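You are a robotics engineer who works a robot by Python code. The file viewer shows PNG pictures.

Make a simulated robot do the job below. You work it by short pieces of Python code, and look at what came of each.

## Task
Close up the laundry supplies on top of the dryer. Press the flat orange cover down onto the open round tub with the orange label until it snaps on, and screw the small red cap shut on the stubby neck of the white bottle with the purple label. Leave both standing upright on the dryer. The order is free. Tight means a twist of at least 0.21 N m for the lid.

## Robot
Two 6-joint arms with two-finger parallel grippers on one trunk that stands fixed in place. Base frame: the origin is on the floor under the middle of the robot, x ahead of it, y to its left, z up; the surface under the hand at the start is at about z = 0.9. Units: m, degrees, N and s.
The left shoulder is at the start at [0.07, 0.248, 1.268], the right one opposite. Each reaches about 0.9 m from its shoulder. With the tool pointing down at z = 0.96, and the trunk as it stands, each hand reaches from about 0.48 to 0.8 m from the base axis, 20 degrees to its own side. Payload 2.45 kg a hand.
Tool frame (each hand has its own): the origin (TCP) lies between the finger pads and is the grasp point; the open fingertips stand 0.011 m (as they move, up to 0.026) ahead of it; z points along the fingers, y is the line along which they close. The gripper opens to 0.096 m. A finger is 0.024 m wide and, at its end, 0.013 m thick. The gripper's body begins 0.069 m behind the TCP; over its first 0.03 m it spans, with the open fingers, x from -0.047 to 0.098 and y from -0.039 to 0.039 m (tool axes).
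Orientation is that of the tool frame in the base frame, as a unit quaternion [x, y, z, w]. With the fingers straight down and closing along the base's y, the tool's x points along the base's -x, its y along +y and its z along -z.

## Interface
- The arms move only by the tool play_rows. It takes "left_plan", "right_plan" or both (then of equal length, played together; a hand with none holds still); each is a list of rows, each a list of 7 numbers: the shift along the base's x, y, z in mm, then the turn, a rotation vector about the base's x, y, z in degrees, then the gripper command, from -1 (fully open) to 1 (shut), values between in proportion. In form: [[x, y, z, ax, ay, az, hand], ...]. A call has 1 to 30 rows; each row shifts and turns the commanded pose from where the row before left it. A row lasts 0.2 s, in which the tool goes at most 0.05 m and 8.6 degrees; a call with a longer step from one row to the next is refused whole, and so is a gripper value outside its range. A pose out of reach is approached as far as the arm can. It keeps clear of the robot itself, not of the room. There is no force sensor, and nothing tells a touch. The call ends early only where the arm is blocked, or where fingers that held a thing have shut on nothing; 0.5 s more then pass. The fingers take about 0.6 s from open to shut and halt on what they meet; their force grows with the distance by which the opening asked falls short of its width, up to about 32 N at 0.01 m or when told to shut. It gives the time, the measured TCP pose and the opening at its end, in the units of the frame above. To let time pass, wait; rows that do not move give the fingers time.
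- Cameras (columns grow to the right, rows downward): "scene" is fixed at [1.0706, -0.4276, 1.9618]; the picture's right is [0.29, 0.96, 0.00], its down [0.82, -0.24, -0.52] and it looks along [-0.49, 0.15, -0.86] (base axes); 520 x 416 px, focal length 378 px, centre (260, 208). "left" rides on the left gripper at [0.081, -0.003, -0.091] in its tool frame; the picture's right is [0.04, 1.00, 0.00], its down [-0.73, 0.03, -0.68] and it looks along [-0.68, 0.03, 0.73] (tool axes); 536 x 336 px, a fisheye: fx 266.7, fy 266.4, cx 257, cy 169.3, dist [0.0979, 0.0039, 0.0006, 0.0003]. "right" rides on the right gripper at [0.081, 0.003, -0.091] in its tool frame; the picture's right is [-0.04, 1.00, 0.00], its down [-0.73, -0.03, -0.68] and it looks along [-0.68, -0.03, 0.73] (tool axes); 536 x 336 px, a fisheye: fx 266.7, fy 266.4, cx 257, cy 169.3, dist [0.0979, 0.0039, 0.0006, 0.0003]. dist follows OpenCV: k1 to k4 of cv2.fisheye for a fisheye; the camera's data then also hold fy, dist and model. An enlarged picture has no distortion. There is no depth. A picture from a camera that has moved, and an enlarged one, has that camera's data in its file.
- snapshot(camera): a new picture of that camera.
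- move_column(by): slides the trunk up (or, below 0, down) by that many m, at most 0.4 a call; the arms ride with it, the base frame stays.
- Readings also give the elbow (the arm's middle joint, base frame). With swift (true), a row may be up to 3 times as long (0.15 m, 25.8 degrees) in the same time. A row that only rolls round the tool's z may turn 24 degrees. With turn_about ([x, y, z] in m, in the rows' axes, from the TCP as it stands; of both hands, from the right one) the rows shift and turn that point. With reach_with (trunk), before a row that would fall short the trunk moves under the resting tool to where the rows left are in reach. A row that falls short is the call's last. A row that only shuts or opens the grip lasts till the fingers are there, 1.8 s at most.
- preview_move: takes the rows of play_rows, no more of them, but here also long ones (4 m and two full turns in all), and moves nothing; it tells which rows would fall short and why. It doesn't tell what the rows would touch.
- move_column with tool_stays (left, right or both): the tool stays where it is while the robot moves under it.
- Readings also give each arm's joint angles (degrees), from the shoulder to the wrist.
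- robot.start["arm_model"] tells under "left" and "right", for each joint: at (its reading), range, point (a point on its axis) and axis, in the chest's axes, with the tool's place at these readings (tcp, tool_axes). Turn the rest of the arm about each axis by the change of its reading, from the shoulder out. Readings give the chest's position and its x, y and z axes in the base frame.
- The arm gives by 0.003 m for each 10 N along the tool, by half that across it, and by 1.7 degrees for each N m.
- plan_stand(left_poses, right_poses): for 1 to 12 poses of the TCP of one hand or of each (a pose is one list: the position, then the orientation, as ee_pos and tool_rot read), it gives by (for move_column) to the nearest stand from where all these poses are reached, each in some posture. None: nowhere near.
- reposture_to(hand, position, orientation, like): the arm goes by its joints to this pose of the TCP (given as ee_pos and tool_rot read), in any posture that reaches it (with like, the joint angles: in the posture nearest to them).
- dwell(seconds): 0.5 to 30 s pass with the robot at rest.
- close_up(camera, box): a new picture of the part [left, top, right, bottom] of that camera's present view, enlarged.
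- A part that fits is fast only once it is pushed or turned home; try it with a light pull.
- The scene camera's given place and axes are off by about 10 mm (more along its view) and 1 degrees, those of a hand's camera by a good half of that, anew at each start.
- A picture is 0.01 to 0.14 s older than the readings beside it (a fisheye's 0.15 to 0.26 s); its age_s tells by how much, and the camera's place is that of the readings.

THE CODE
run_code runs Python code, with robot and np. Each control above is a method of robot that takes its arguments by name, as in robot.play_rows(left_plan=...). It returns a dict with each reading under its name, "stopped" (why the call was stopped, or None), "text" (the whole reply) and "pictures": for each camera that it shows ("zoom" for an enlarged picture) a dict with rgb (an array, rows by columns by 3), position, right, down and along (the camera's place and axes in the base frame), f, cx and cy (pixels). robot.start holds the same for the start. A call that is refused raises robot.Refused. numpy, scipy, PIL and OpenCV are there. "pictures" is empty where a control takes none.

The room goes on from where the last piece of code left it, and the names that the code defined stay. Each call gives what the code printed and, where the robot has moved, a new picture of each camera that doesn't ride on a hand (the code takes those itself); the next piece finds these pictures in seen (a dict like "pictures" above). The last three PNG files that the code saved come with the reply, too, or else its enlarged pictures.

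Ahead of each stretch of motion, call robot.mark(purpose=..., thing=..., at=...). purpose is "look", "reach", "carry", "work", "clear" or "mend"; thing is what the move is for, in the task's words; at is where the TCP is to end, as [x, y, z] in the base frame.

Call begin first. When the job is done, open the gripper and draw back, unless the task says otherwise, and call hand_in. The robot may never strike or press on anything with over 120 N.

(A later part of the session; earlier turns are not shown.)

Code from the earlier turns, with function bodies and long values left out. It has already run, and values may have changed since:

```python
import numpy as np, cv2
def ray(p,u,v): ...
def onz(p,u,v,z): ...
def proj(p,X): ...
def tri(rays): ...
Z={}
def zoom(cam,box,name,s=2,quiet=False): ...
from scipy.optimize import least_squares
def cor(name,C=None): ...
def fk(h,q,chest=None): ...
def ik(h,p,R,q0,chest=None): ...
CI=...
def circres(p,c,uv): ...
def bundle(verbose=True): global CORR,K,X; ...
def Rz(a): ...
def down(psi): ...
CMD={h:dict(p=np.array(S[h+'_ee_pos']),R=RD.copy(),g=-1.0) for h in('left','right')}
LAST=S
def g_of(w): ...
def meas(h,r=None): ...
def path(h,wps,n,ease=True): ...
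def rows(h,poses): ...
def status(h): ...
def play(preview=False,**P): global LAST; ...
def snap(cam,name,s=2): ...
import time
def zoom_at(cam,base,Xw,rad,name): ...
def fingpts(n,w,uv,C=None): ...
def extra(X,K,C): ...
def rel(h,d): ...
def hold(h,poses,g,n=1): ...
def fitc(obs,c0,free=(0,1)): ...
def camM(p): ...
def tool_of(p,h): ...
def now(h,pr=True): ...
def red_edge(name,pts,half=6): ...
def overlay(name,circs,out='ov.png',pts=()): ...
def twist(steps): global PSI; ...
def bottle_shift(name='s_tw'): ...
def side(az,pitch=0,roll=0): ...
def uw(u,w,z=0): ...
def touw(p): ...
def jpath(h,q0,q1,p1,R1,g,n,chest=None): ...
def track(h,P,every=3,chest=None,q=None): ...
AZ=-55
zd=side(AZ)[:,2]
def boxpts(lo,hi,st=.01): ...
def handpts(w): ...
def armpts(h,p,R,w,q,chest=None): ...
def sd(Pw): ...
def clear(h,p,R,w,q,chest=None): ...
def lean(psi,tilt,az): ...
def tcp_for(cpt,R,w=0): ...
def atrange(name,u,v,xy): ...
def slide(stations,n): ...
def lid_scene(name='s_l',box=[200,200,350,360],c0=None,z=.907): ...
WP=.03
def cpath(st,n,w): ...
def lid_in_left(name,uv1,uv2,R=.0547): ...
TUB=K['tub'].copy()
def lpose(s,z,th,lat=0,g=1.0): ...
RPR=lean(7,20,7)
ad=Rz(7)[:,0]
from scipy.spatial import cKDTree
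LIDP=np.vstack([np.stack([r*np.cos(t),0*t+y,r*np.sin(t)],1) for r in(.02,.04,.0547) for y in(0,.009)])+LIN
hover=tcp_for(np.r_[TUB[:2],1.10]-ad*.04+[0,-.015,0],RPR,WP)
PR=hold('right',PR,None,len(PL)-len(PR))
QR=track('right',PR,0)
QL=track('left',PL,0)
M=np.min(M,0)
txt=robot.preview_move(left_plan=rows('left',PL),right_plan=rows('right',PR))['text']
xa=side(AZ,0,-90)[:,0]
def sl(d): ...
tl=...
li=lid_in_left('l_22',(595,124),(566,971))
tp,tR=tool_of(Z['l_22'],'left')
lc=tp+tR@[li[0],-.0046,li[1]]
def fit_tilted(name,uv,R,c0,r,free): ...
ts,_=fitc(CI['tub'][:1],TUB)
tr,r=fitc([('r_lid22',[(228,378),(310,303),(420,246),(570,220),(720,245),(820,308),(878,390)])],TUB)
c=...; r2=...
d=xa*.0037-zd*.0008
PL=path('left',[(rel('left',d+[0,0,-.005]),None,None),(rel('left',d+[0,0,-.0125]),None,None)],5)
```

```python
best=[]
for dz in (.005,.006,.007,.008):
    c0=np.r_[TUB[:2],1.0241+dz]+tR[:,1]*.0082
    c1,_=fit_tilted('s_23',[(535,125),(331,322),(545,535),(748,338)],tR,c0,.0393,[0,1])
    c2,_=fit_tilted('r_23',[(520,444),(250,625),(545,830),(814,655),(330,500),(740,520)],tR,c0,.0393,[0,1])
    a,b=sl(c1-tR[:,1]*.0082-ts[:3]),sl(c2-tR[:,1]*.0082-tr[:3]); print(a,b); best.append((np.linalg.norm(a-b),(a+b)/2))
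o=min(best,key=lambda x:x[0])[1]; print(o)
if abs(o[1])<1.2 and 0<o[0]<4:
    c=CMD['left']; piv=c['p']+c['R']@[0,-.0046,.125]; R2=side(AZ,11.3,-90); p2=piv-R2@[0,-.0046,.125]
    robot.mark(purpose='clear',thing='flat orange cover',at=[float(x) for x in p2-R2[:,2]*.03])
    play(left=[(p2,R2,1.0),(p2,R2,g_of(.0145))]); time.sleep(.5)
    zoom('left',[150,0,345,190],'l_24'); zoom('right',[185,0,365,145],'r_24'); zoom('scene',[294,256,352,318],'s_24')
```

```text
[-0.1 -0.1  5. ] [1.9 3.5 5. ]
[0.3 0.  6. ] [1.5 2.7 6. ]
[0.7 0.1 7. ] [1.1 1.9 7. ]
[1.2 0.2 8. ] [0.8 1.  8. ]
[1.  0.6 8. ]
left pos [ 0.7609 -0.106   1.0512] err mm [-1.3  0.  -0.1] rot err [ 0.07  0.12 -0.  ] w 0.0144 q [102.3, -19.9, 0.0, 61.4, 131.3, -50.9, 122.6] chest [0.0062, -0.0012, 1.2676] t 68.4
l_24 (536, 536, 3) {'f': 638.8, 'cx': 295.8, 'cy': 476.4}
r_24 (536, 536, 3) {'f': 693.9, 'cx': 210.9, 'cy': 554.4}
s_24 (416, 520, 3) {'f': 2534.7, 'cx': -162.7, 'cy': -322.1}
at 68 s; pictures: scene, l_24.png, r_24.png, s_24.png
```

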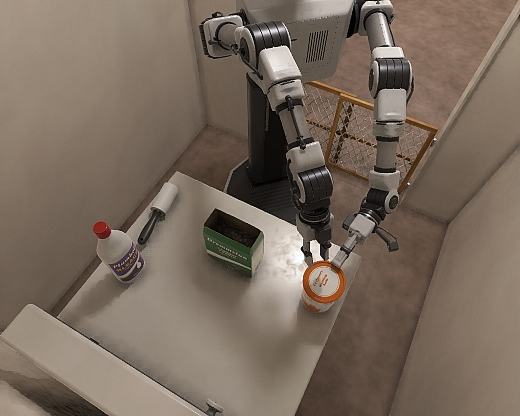

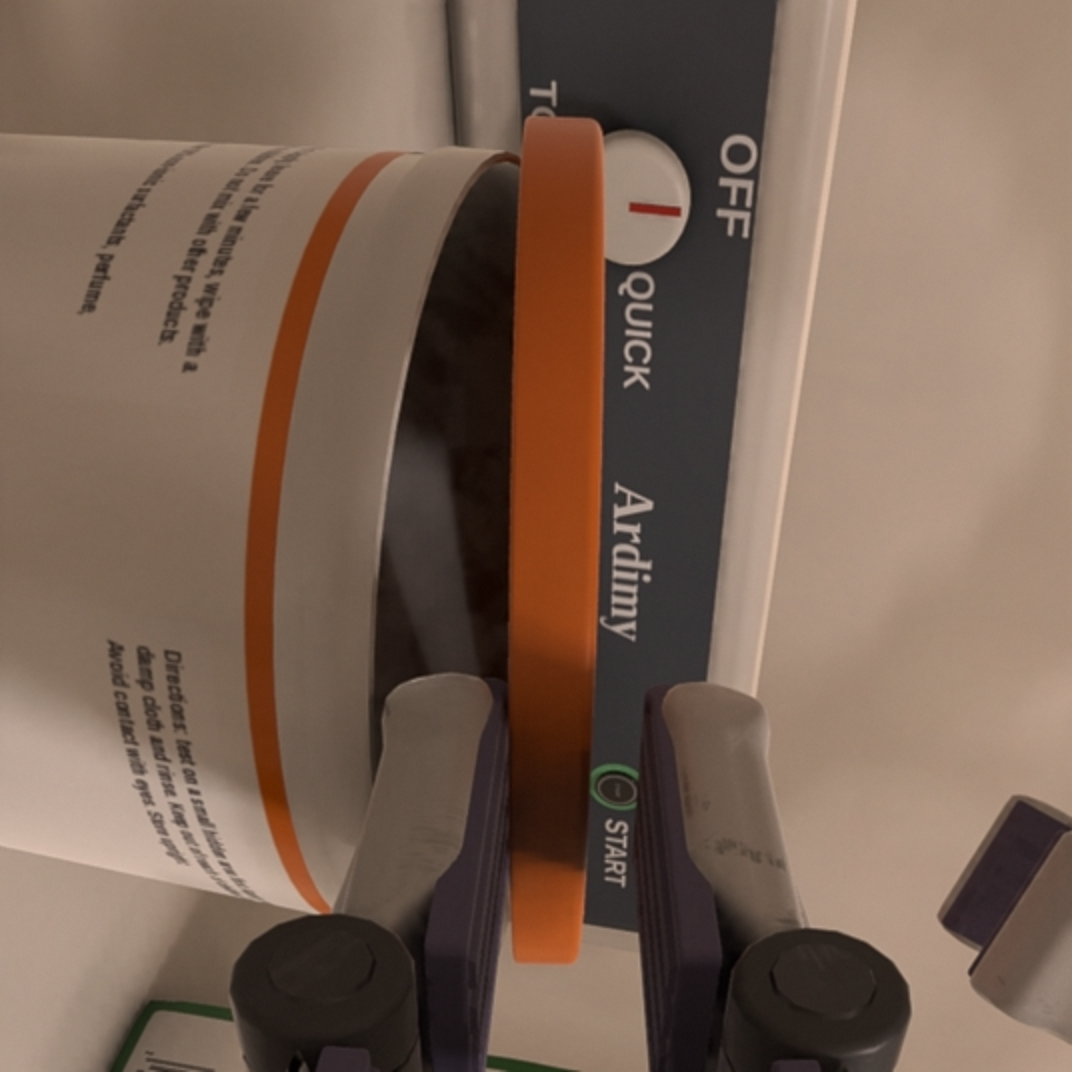

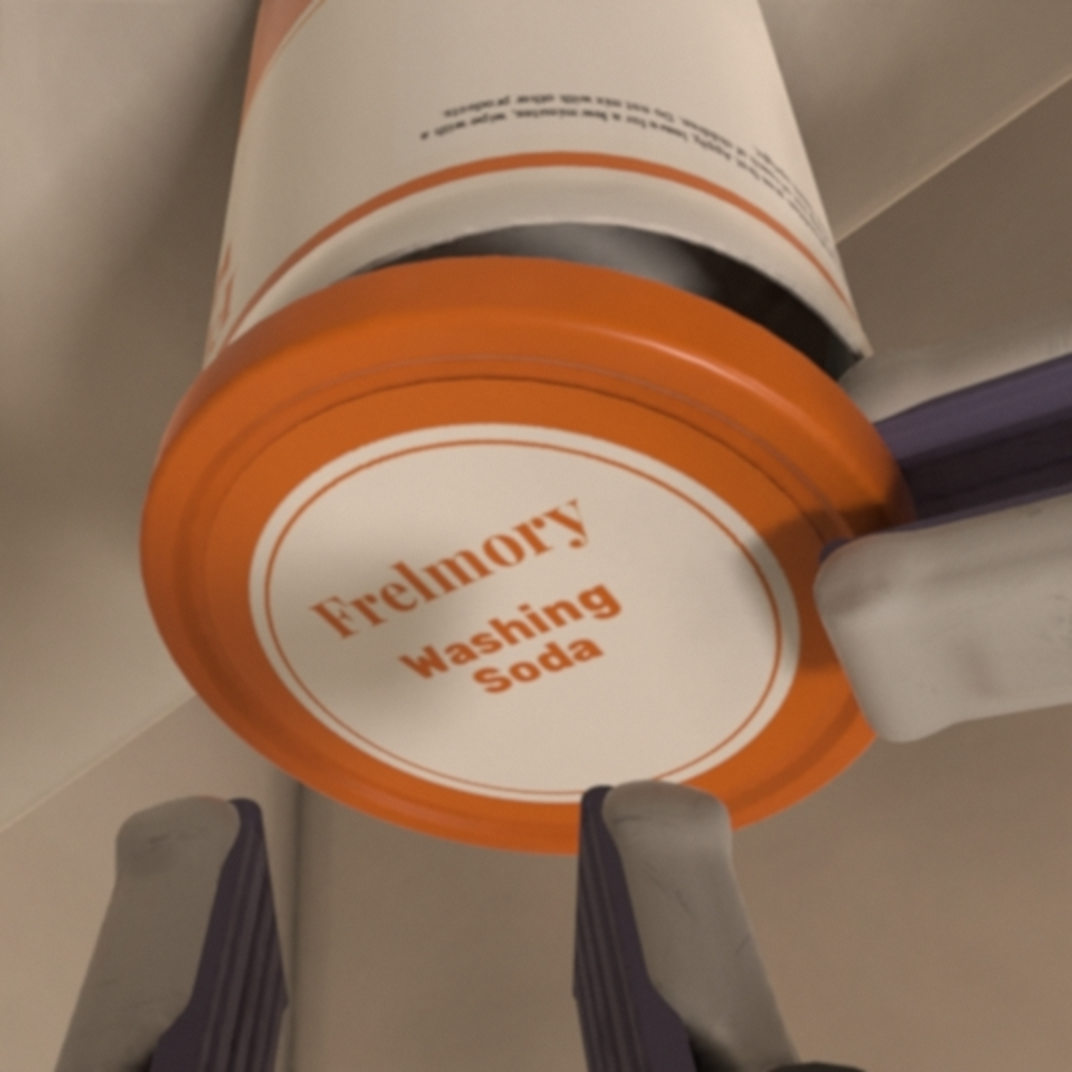

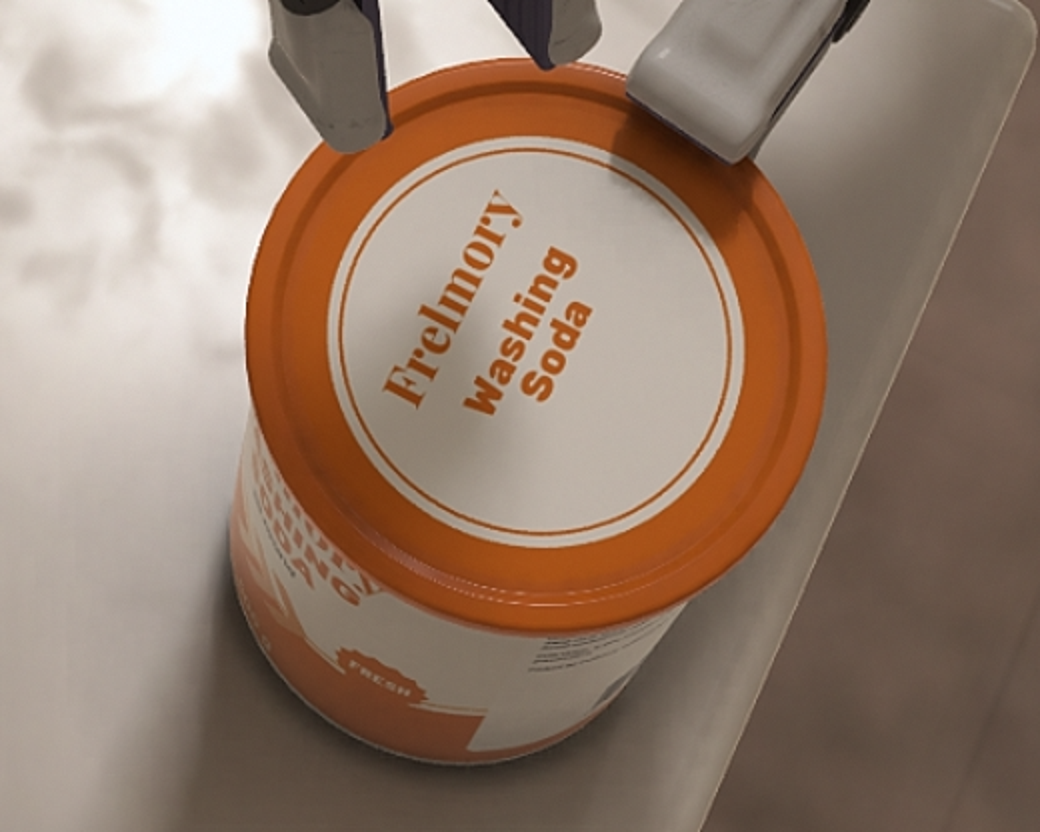

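```python
c=CMD['left']; zz=c['R'][:,2]
PL=[(c['p']-zz*s/1000,c['R'],c['g']) for s in (2,5,8,11,15)]
p5=PL[-1][0]
for f in (.2,.5,.8,1): PL.append((p5-zd*.028*min(1,f*1.3)+[0,0,-.022*f*f],side(AZ,11.3*(1-f*.8),-90),c['g']))
play(left=PL); time.sleep(.5); now('left')
zoom('left',[150,0,345,190],'l_25'); zoom('right',[185,0,365,145],'r_25'); zoom('scene',[294,256,352,318],'s_25')
```

```text
left pos [ 0.7346 -0.0706  1.032 ] err mm [-3.1  0.4 -0.2] rot err [0.1  0.33 0.26] w 0.0144 q [99.5, -16.8, 0.0, 68.3, 137.2, -65.7, 112.3] chest [0.0064, -0.001, 1.2676] t 70.5
left now [ 0.7356 -0.072   1.0329] err [-2.1 -1.   0.7] [ 0.2  -0.02  0.06]
l_25 (536, 536, 3) {'f': 638.8, 'cx': 295.8, 'cy': 476.4}
r_25 (536, 536, 3) {'f': 693.9, 'cx': 210.9, 'cy': 554.4}
s_25 (416, 520, 3) {'f': 2534.7, 'cx': -162.7, 'cy': -322.1}
at 70 s; pictures: scene, l_25.png, r_25.png, s_25.png
```

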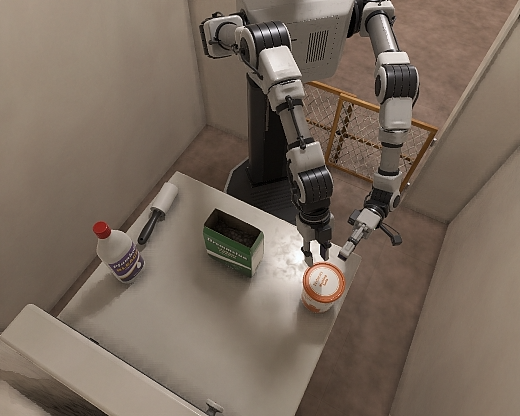

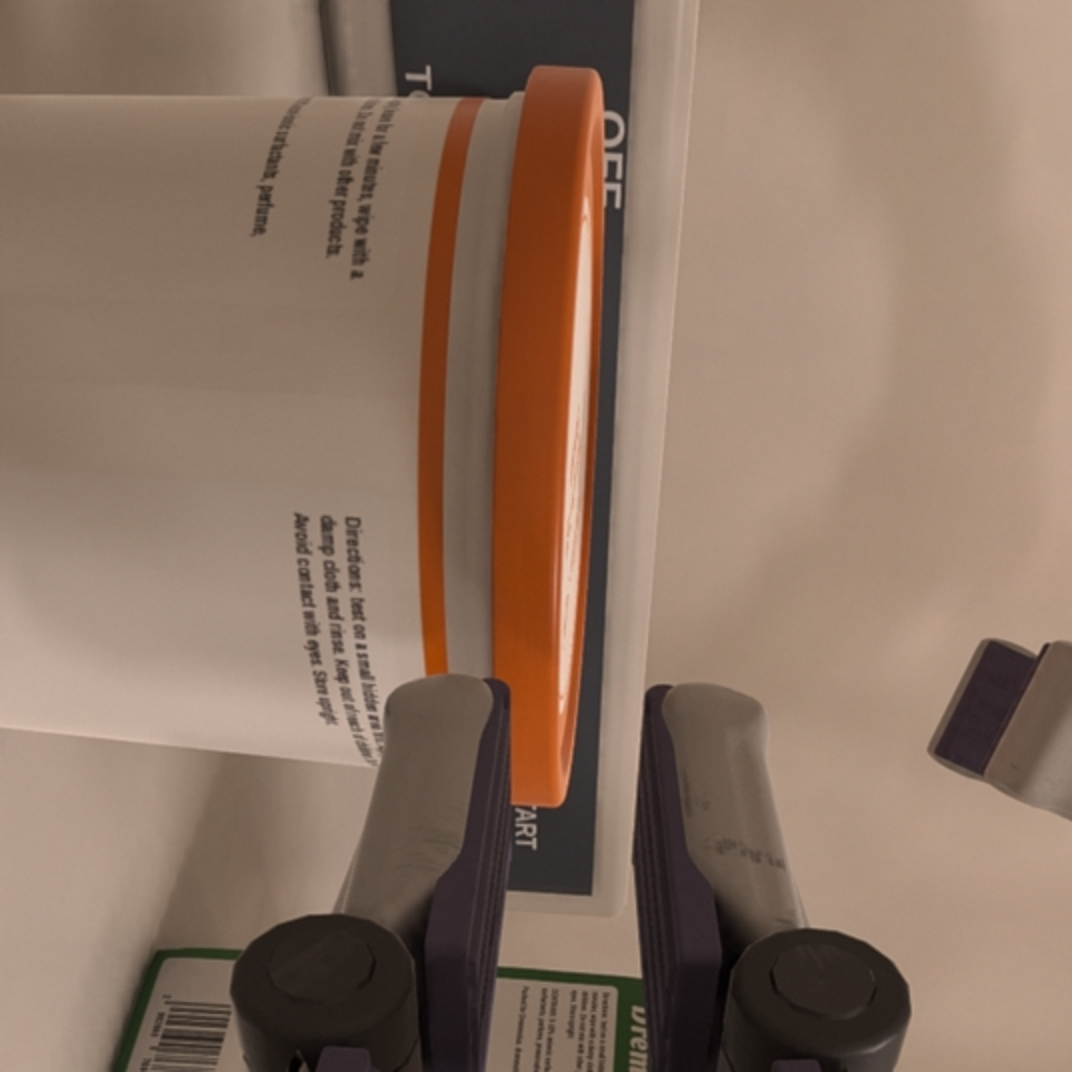

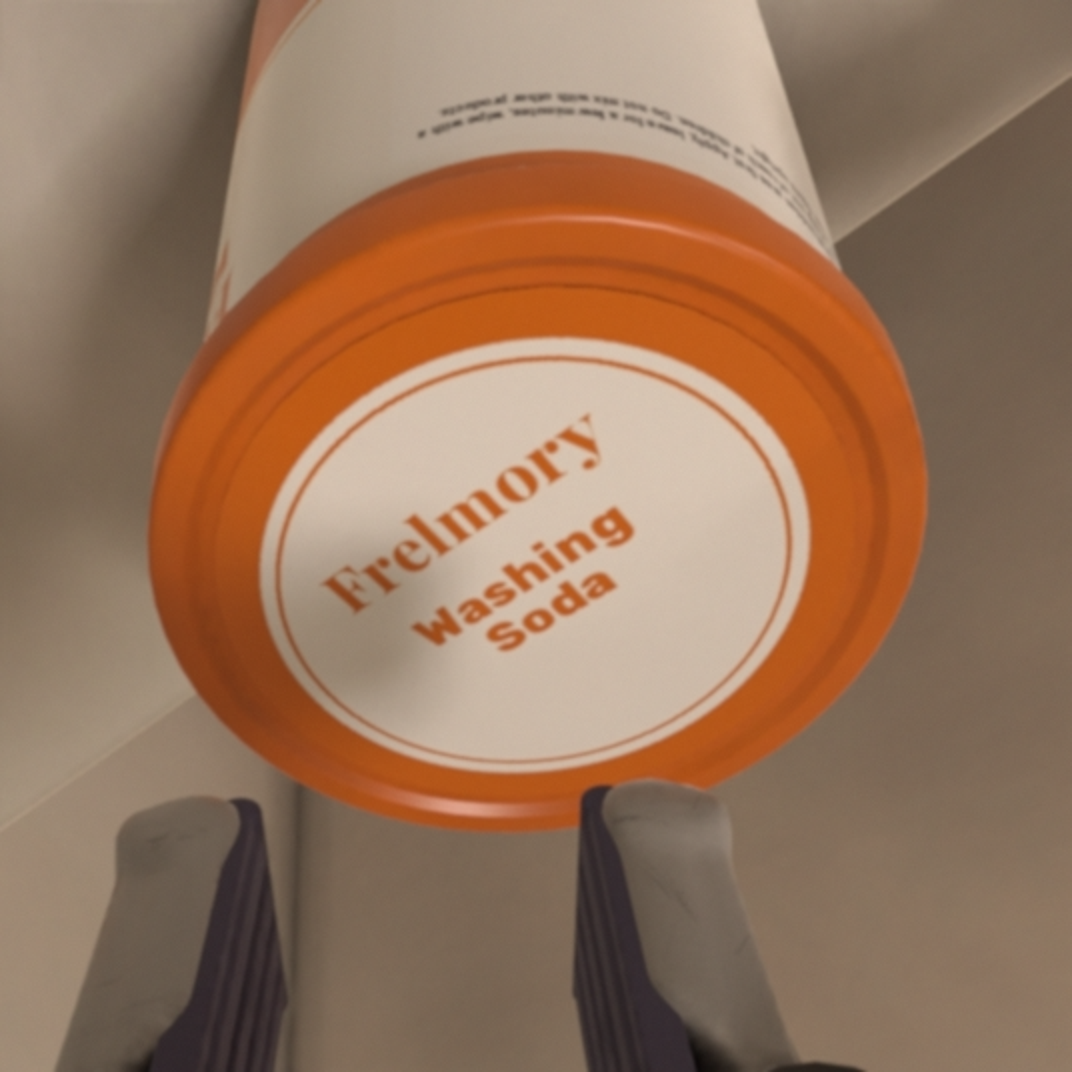

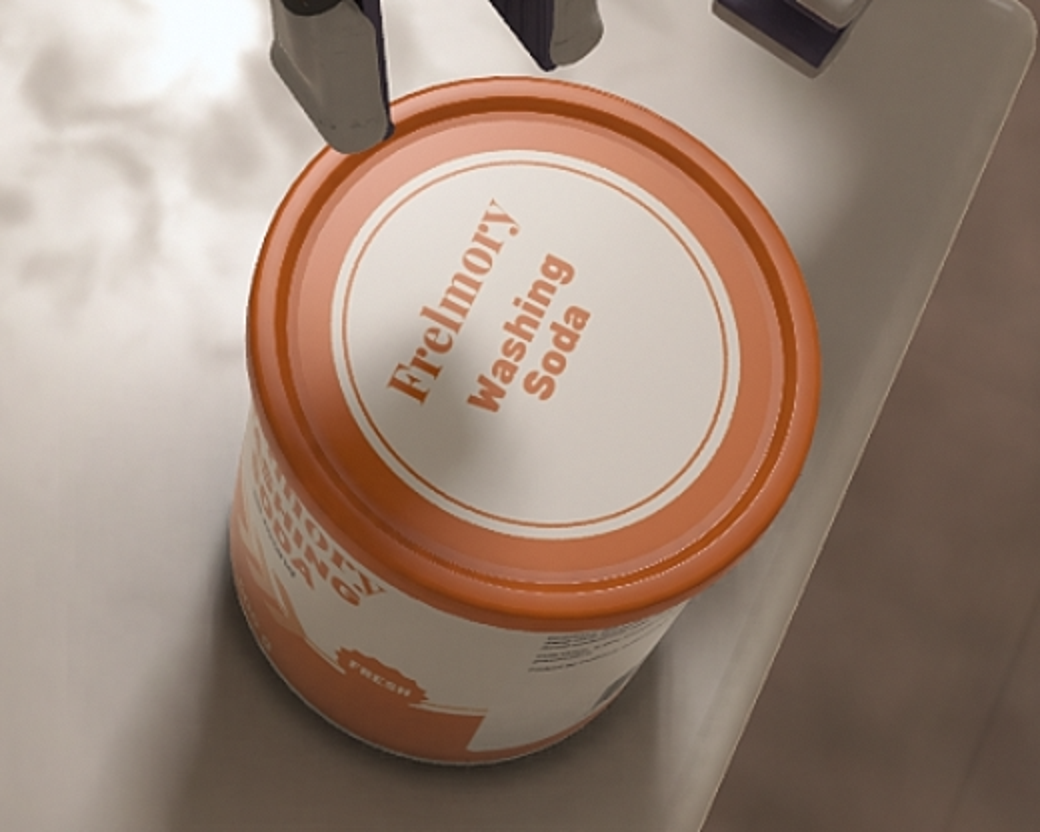

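```python
zoom('left',[215,50,275,130],'l_gap0')
pc=tcp_for([.8012,-.1622,1.0285],RPR,WP)
pd=np.array([0,0,-1.])+ad*np.tan(np.radians(8))
PR=path('right',[(pc+[-.004,-.001,.022],None,None),(pc,None,None)],6)
PP=[(pc+pd*s/1000,RPR,g_of(WP)) for s in (2.5,5,7.5,10)]
q,e=ik('right',PP[-1][0],RPR,LAST['right_joint angles']); A=np.vstack(list(armpts('right',PP[-1][0],RPR,WP,q).values())); B=np.vstack(list(armpts('left',CMD['left']['p'],CMD['left']['R'],.015,LAST['left_joint angles']).values()))
dm=cKDTree(A).query(B)[0].min(); print(q.round(),e,dm)
if dm>.015:
    robot.mark(purpose='work',thing='flat orange cover',at=[float(x) for x in pc])
    play(right=PR+PP); time.sleep(.5); now('right')
    zoom('left',[215,50,275,130],'l_gap1'); zoom('left',[150,0,345,190],'l_26')
```

```text
l_gap0 (536, 536, 3) {'f': 1650.2, 'cx': 346.3, 'cy': 780.6}
[107.  -7.   0.  42.   3. -45.  -1.] 1.9308899461701728e-12 0.042646132223321795
right pos [ 0.8025 -0.1624  1.056 ] err mm [-2.5 -0.7  9. ] rot err [-0.14 -0.31 -0.16] w 0.0304 q [108.2, -7.1, 0.0, 42.8, 2.8, -44.8, -1.3] chest [0.0022, -0.0009, 1.2686] t 72.9
right now [ 0.8028 -0.1611  1.0572] err [-2.2  0.6 10.2] [-0.11 -0.43 -0.05]
l_gap1 (536, 536, 3) {'f': 1650.2, 'cx': 346.3, 'cy': 780.6}
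l_26 (536, 536, 3) {'f': 638.8, 'cx': 295.8, 'cy': 476.4}
at 73 s; pictures: scene, l_gap0.png, l_gap1.png, l_26.png
```

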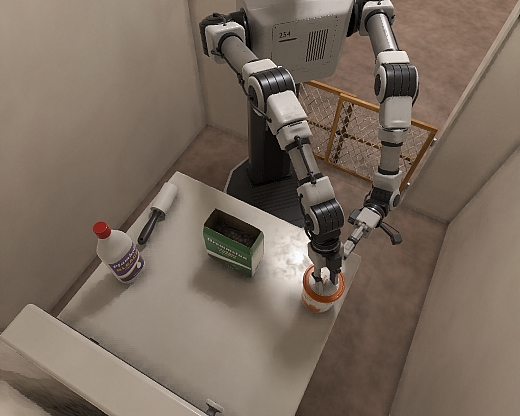

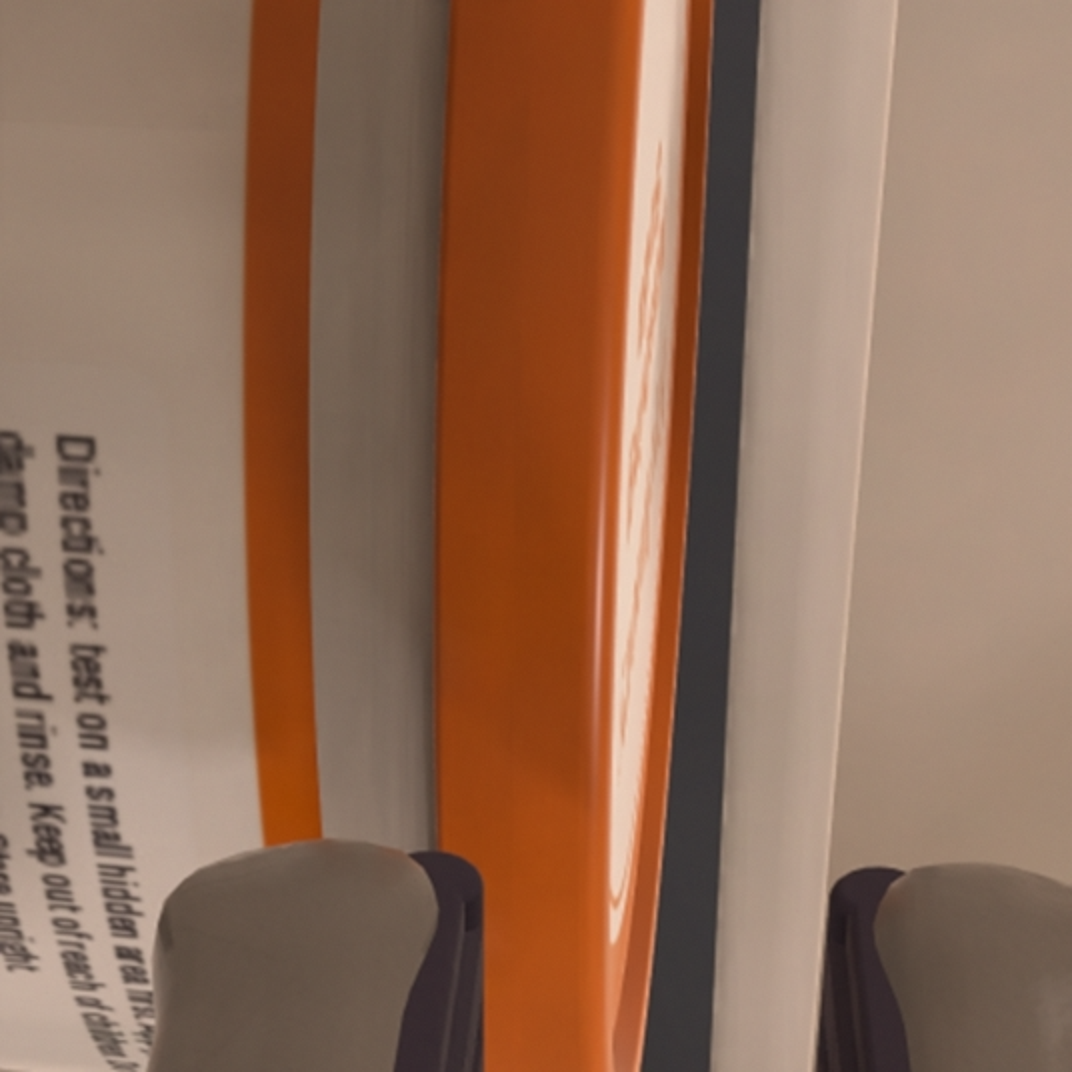

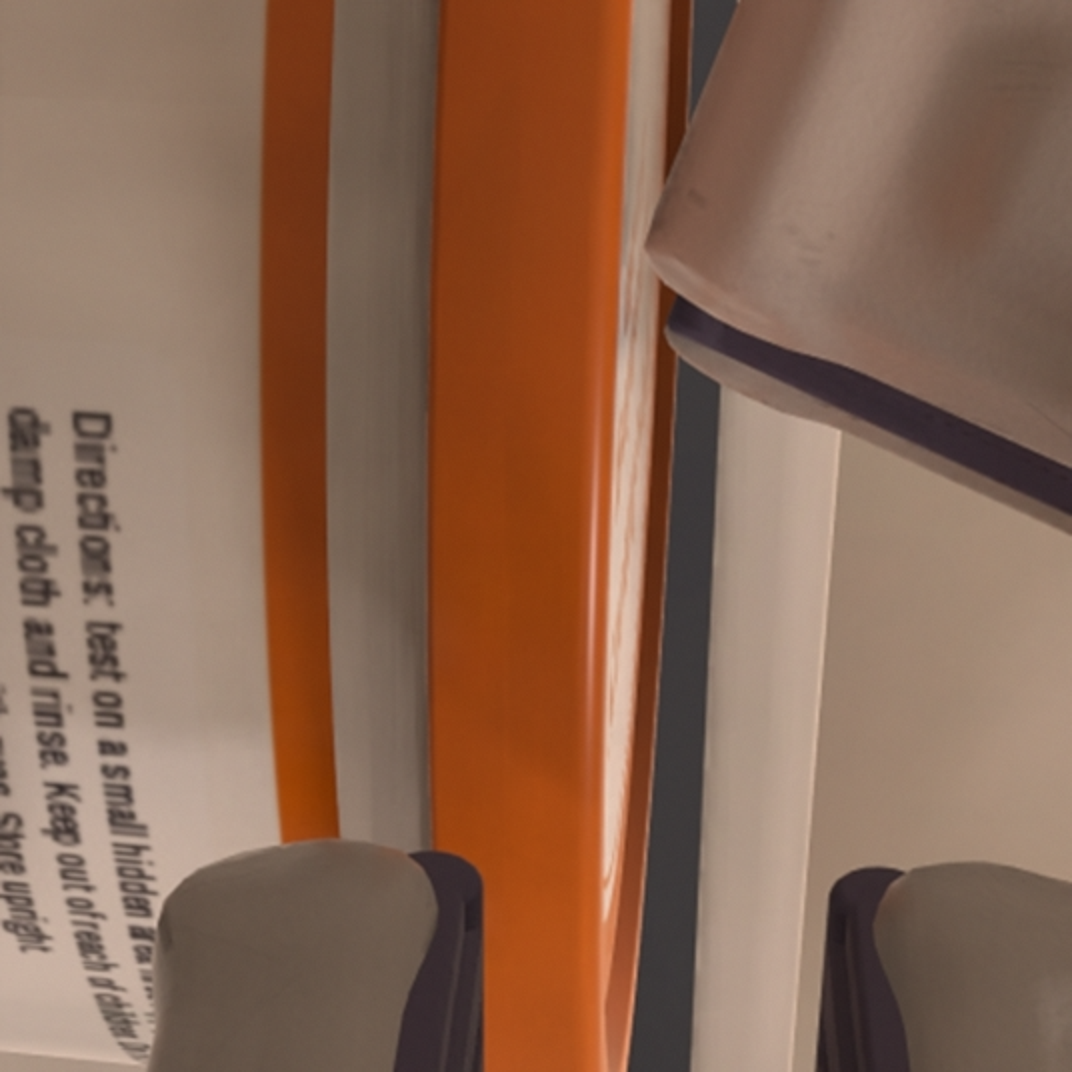

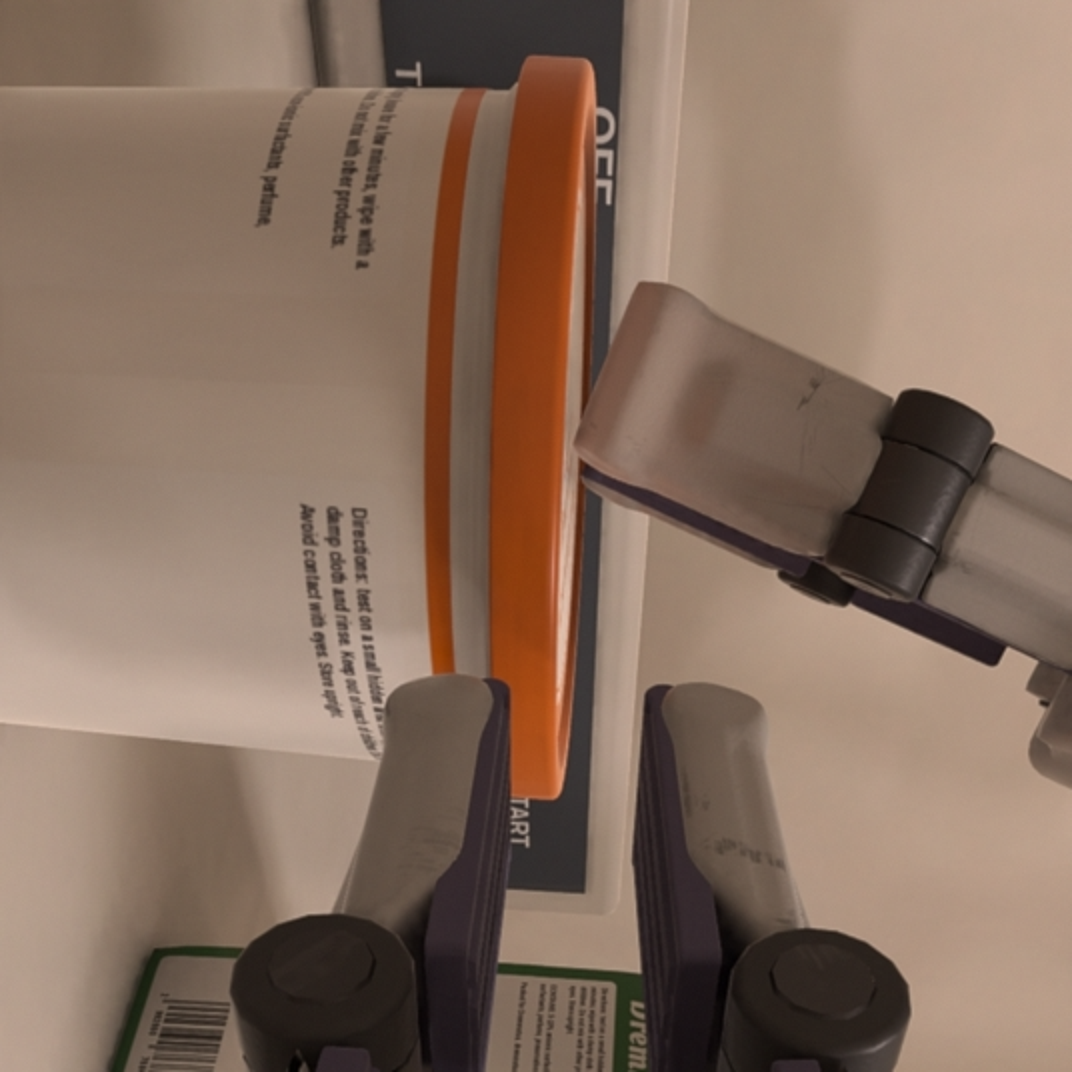

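```python
zoom('scene',[294,256,352,318],'s_26')
def tub_shift(name):
    o=[]
    for u,v in [(380,678),(480,725),(575,655)]:
        u//=2;v//=2; T=cv2.resize(Z['s_25']['rgb'][v-9:v+9,u-16:u+16],None,fx=4,fy=4); I=cv2.resize(Z[name]['rgb'][v-29:v+29,u-36:u+36],None,fx=4,fy=4)
        _,s,_,l=cv2.minMaxLoc(cv2.matchTemplate(I,T,cv2.TM_CCOEFF_NORMED)); o.append((round((l[0]/4-20)*.41,1),round((l[1]/4-20)*.41,1),round(s,2)))
    print('tub shift mm',o)
tub_shift('s_26'); snap('right','r_26'); now('left')
def gap(name):
    im=Z[name]['rgb'].astype(float); o=[]
    for v in (20,200,400):
        r=im[v-3:v+4].mean(0); m=(r[:,0]/(r[:,2]+1)>2.2); e=np.nonzero(np.diff(m.astype(int)))[0]; o.append(round((e[2]-e[1])/9.7,2))
    print(name,'gap mm',o)
gap('l_gap0');gap('l_gap1')
```

```text
s_26 (416, 520, 3) {'f': 2534.7, 'cx': -162.7, 'cy': -322.1}
tub shift mm [(0.0, 0.0, 1.0), (0.0, 0.0, 1.0), (0.1, 0.0, 0.96)]
left now [ 0.7337 -0.0713  1.0337] err [-4.  -0.2  1.5] [ 0.28 -0.01  0.18]
l_gap0 gap mm [np.float64(6.7), np.float64(6.6), np.float64(5.98)]
l_gap1 gap mm [np.float64(5.36), np.float64(5.26), np.float64(4.74)]
at 73 s; pictures: s_26.png, r_26.png
```

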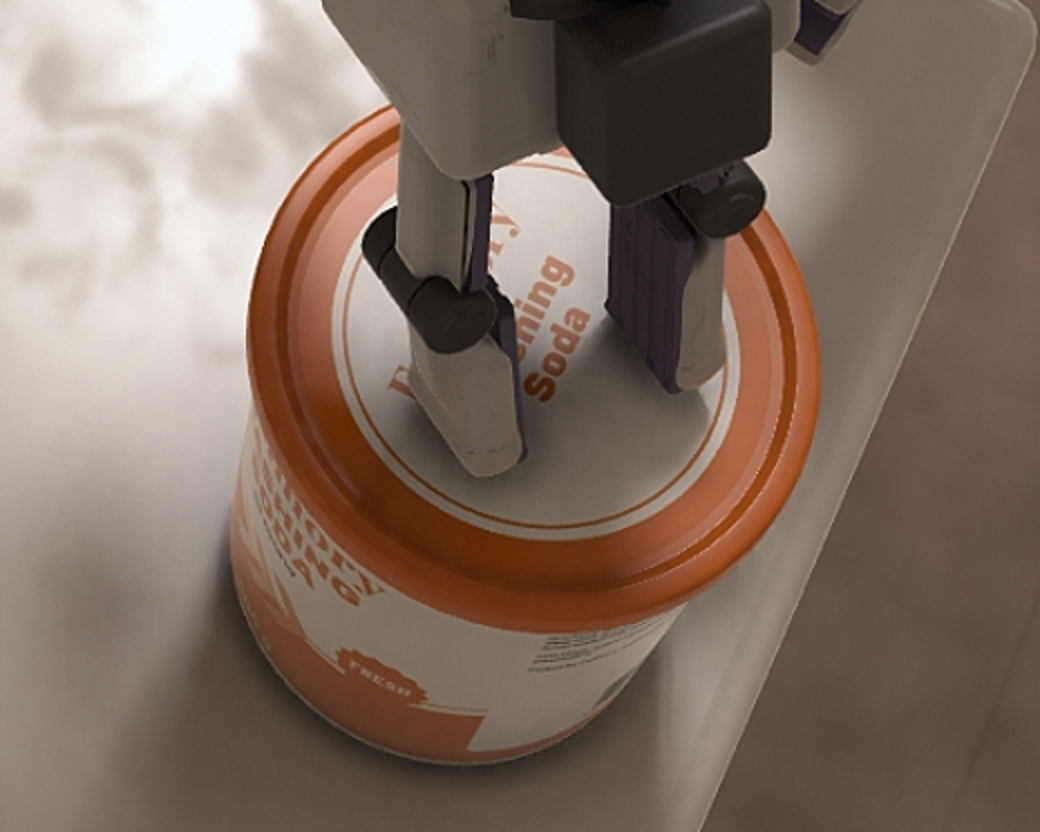

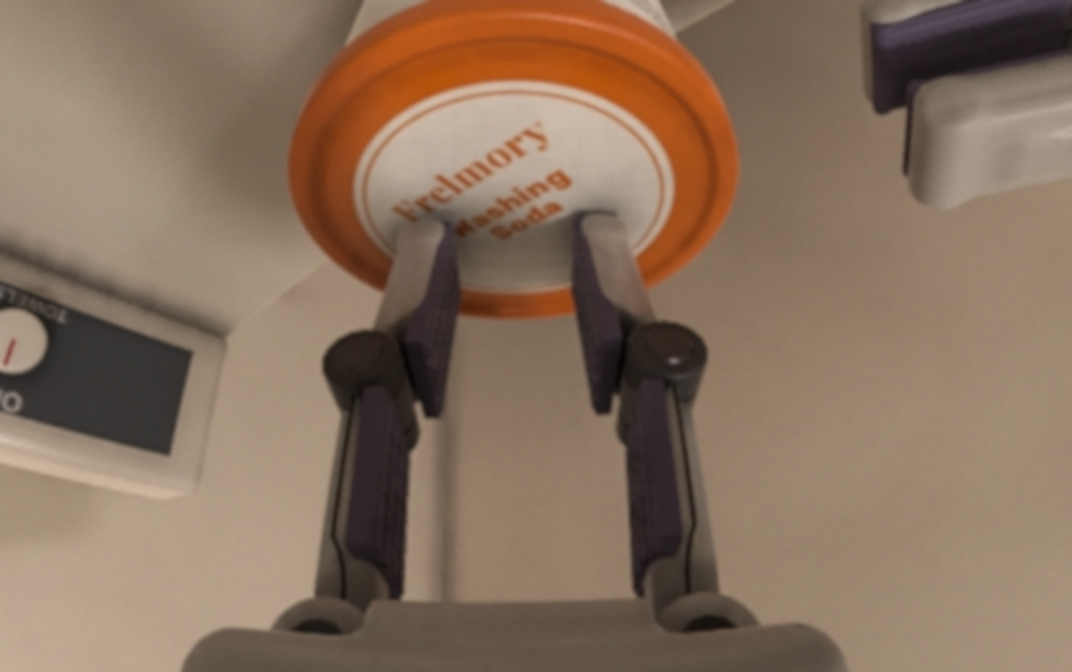

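```python
play(right=[(pc+pd*s/1000,RPR,g_of(WP)) for s in (12.5,15,17)]); time.sleep(.5); now('right')
zoom('left',[215,50,275,130],'l_gap2'); gap('l_gap2'); zoom('scene',[294,256,352,318],'s_27'); tub_shift('s_27'); zoom('left',[150,0,345,190],'l_27');
```

```text
right pos [ 0.8025 -0.1623  1.0558] err mm [-3.4 -0.7 15.8] rot err [-0.02 -0.44 -0.14] w 0.031 q [107.6, -7.1, 0.0, 41.9, 2.7, -45.1, -1.2] chest [0.0011, 0.0002, 1.2679] t 73.6
right now [ 0.8015 -0.1625  1.0569] err [-4.4 -0.9 16.8] [-0.05 -0.45 -0.13]
l_gap2 (536, 536, 3) {'f': 1650.2, 'cx': 346.3, 'cy': 780.6}
l_gap2 gap mm [np.float64(5.36), np.float64(5.26), np.float64(4.74)]
s_27 (416, 520, 3) {'f': 2534.7, 'cx': -162.7, 'cy': -322.1}
tub shift mm [(0.0, 0.1, 0.99), (0.0, 0.1, 1.0), (0.3, 0.0, 0.91)]
l_27 (536, 536, 3) {'f': 638.8, 'cx': 295.8, 'cy': 476.4}
at 74 s; pictures: scene, l_gap2.png, s_27.png, l_27.png
```

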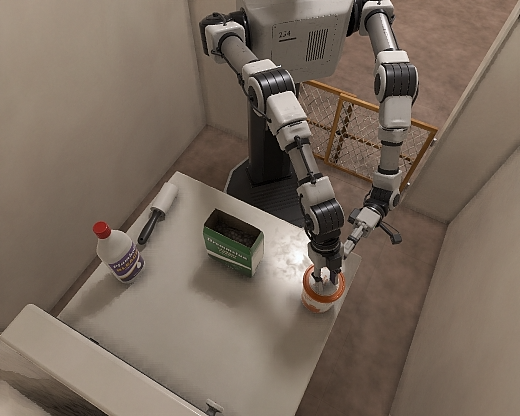

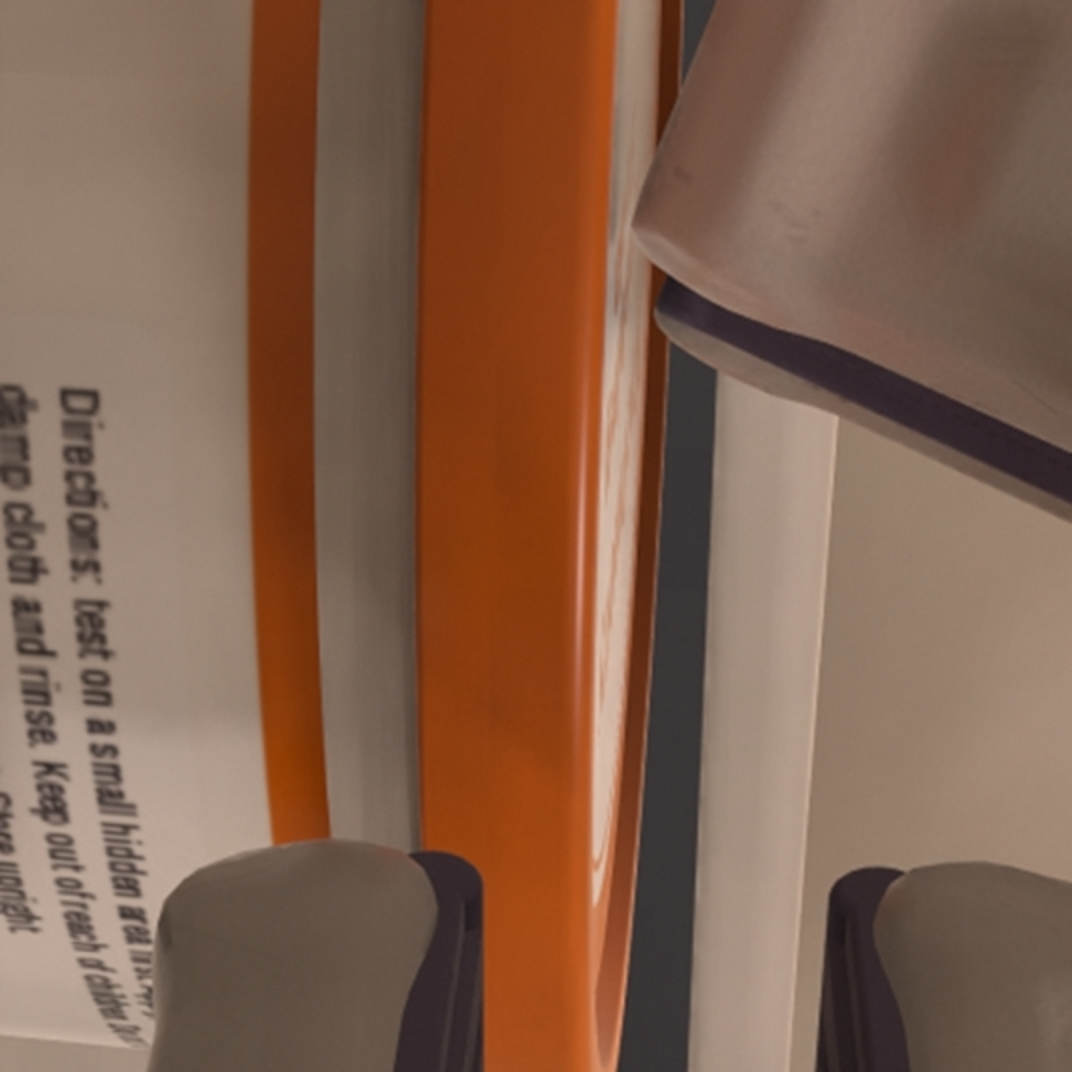

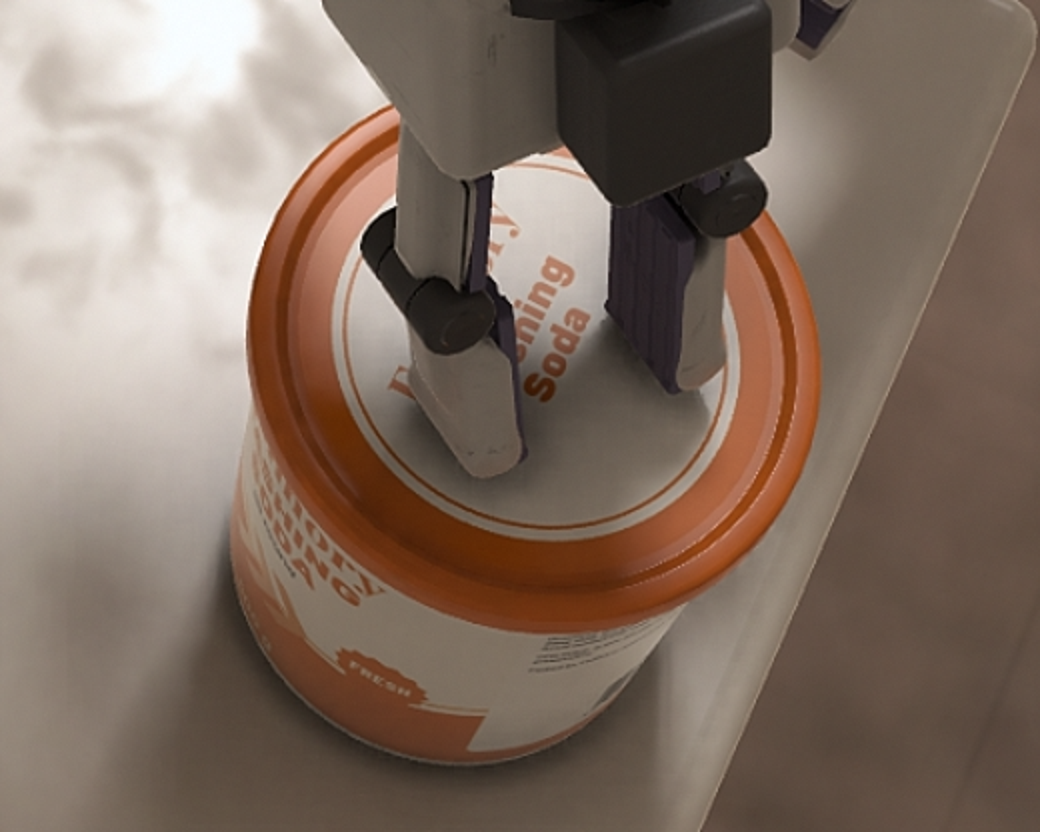

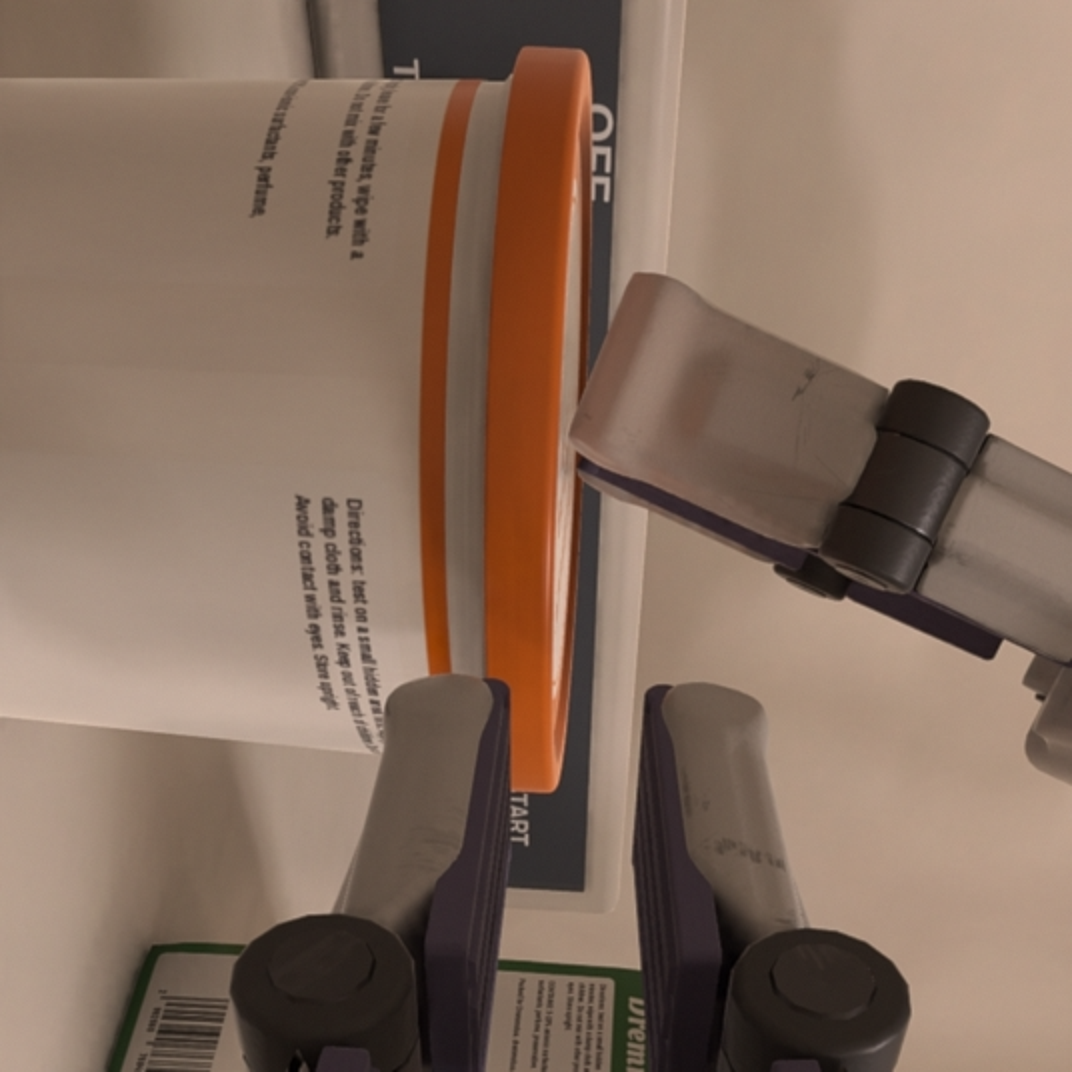

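```python
robot.mark(purpose='clear',thing='flat orange cover',at=[float(x) for x in hover])
PR=[(pc+pd*s/1000,RPR,g_of(WP)) for s in (12,3)]
sv=dict(CMD['right']); CMD['right']['p']=PR[-1][0]
PR+=path('right',[(pc+[-.005,0,.025],None,None),(pc+[-.035,-.008,.06],None,None)],4,ease=False); CMD['right']=sv
play(right=PR); time.sleep(.6); now('left')
zoom('left',[215,50,275,130],'l_gap3'); gap('l_gap3'); zoom('left',[150,0,345,190],'l_28'); snap('right','r_28');
```

```text
right pos [ 0.7652 -0.1711  1.1178] err mm [-3.4 -1.2  0.8] rot err [ 0.08 -0.18 -0.12] w 0.0293 q [122.0, -7.2, 0.0, 60.9, 5.8, -40.5, -3.8] chest [0.0058, -0.0016, 1.267] t 75.3
left now [ 0.7341 -0.0718  1.0327] err [-3.6 -0.8  0.4] [0.22 0.05 0.09]
l_gap3 (536, 536, 3) {'f': 1650.2, 'cx': 346.3, 'cy': 780.6}
l_gap3 gap mm [np.float64(5.46), np.float64(5.36), np.float64(4.85)]
l_28 (536, 536, 3) {'f': 638.8, 'cx': 295.8, 'cy': 476.4}
at 75 s; pictures: scene, l_gap3.png, l_28.png, r_28.png
```

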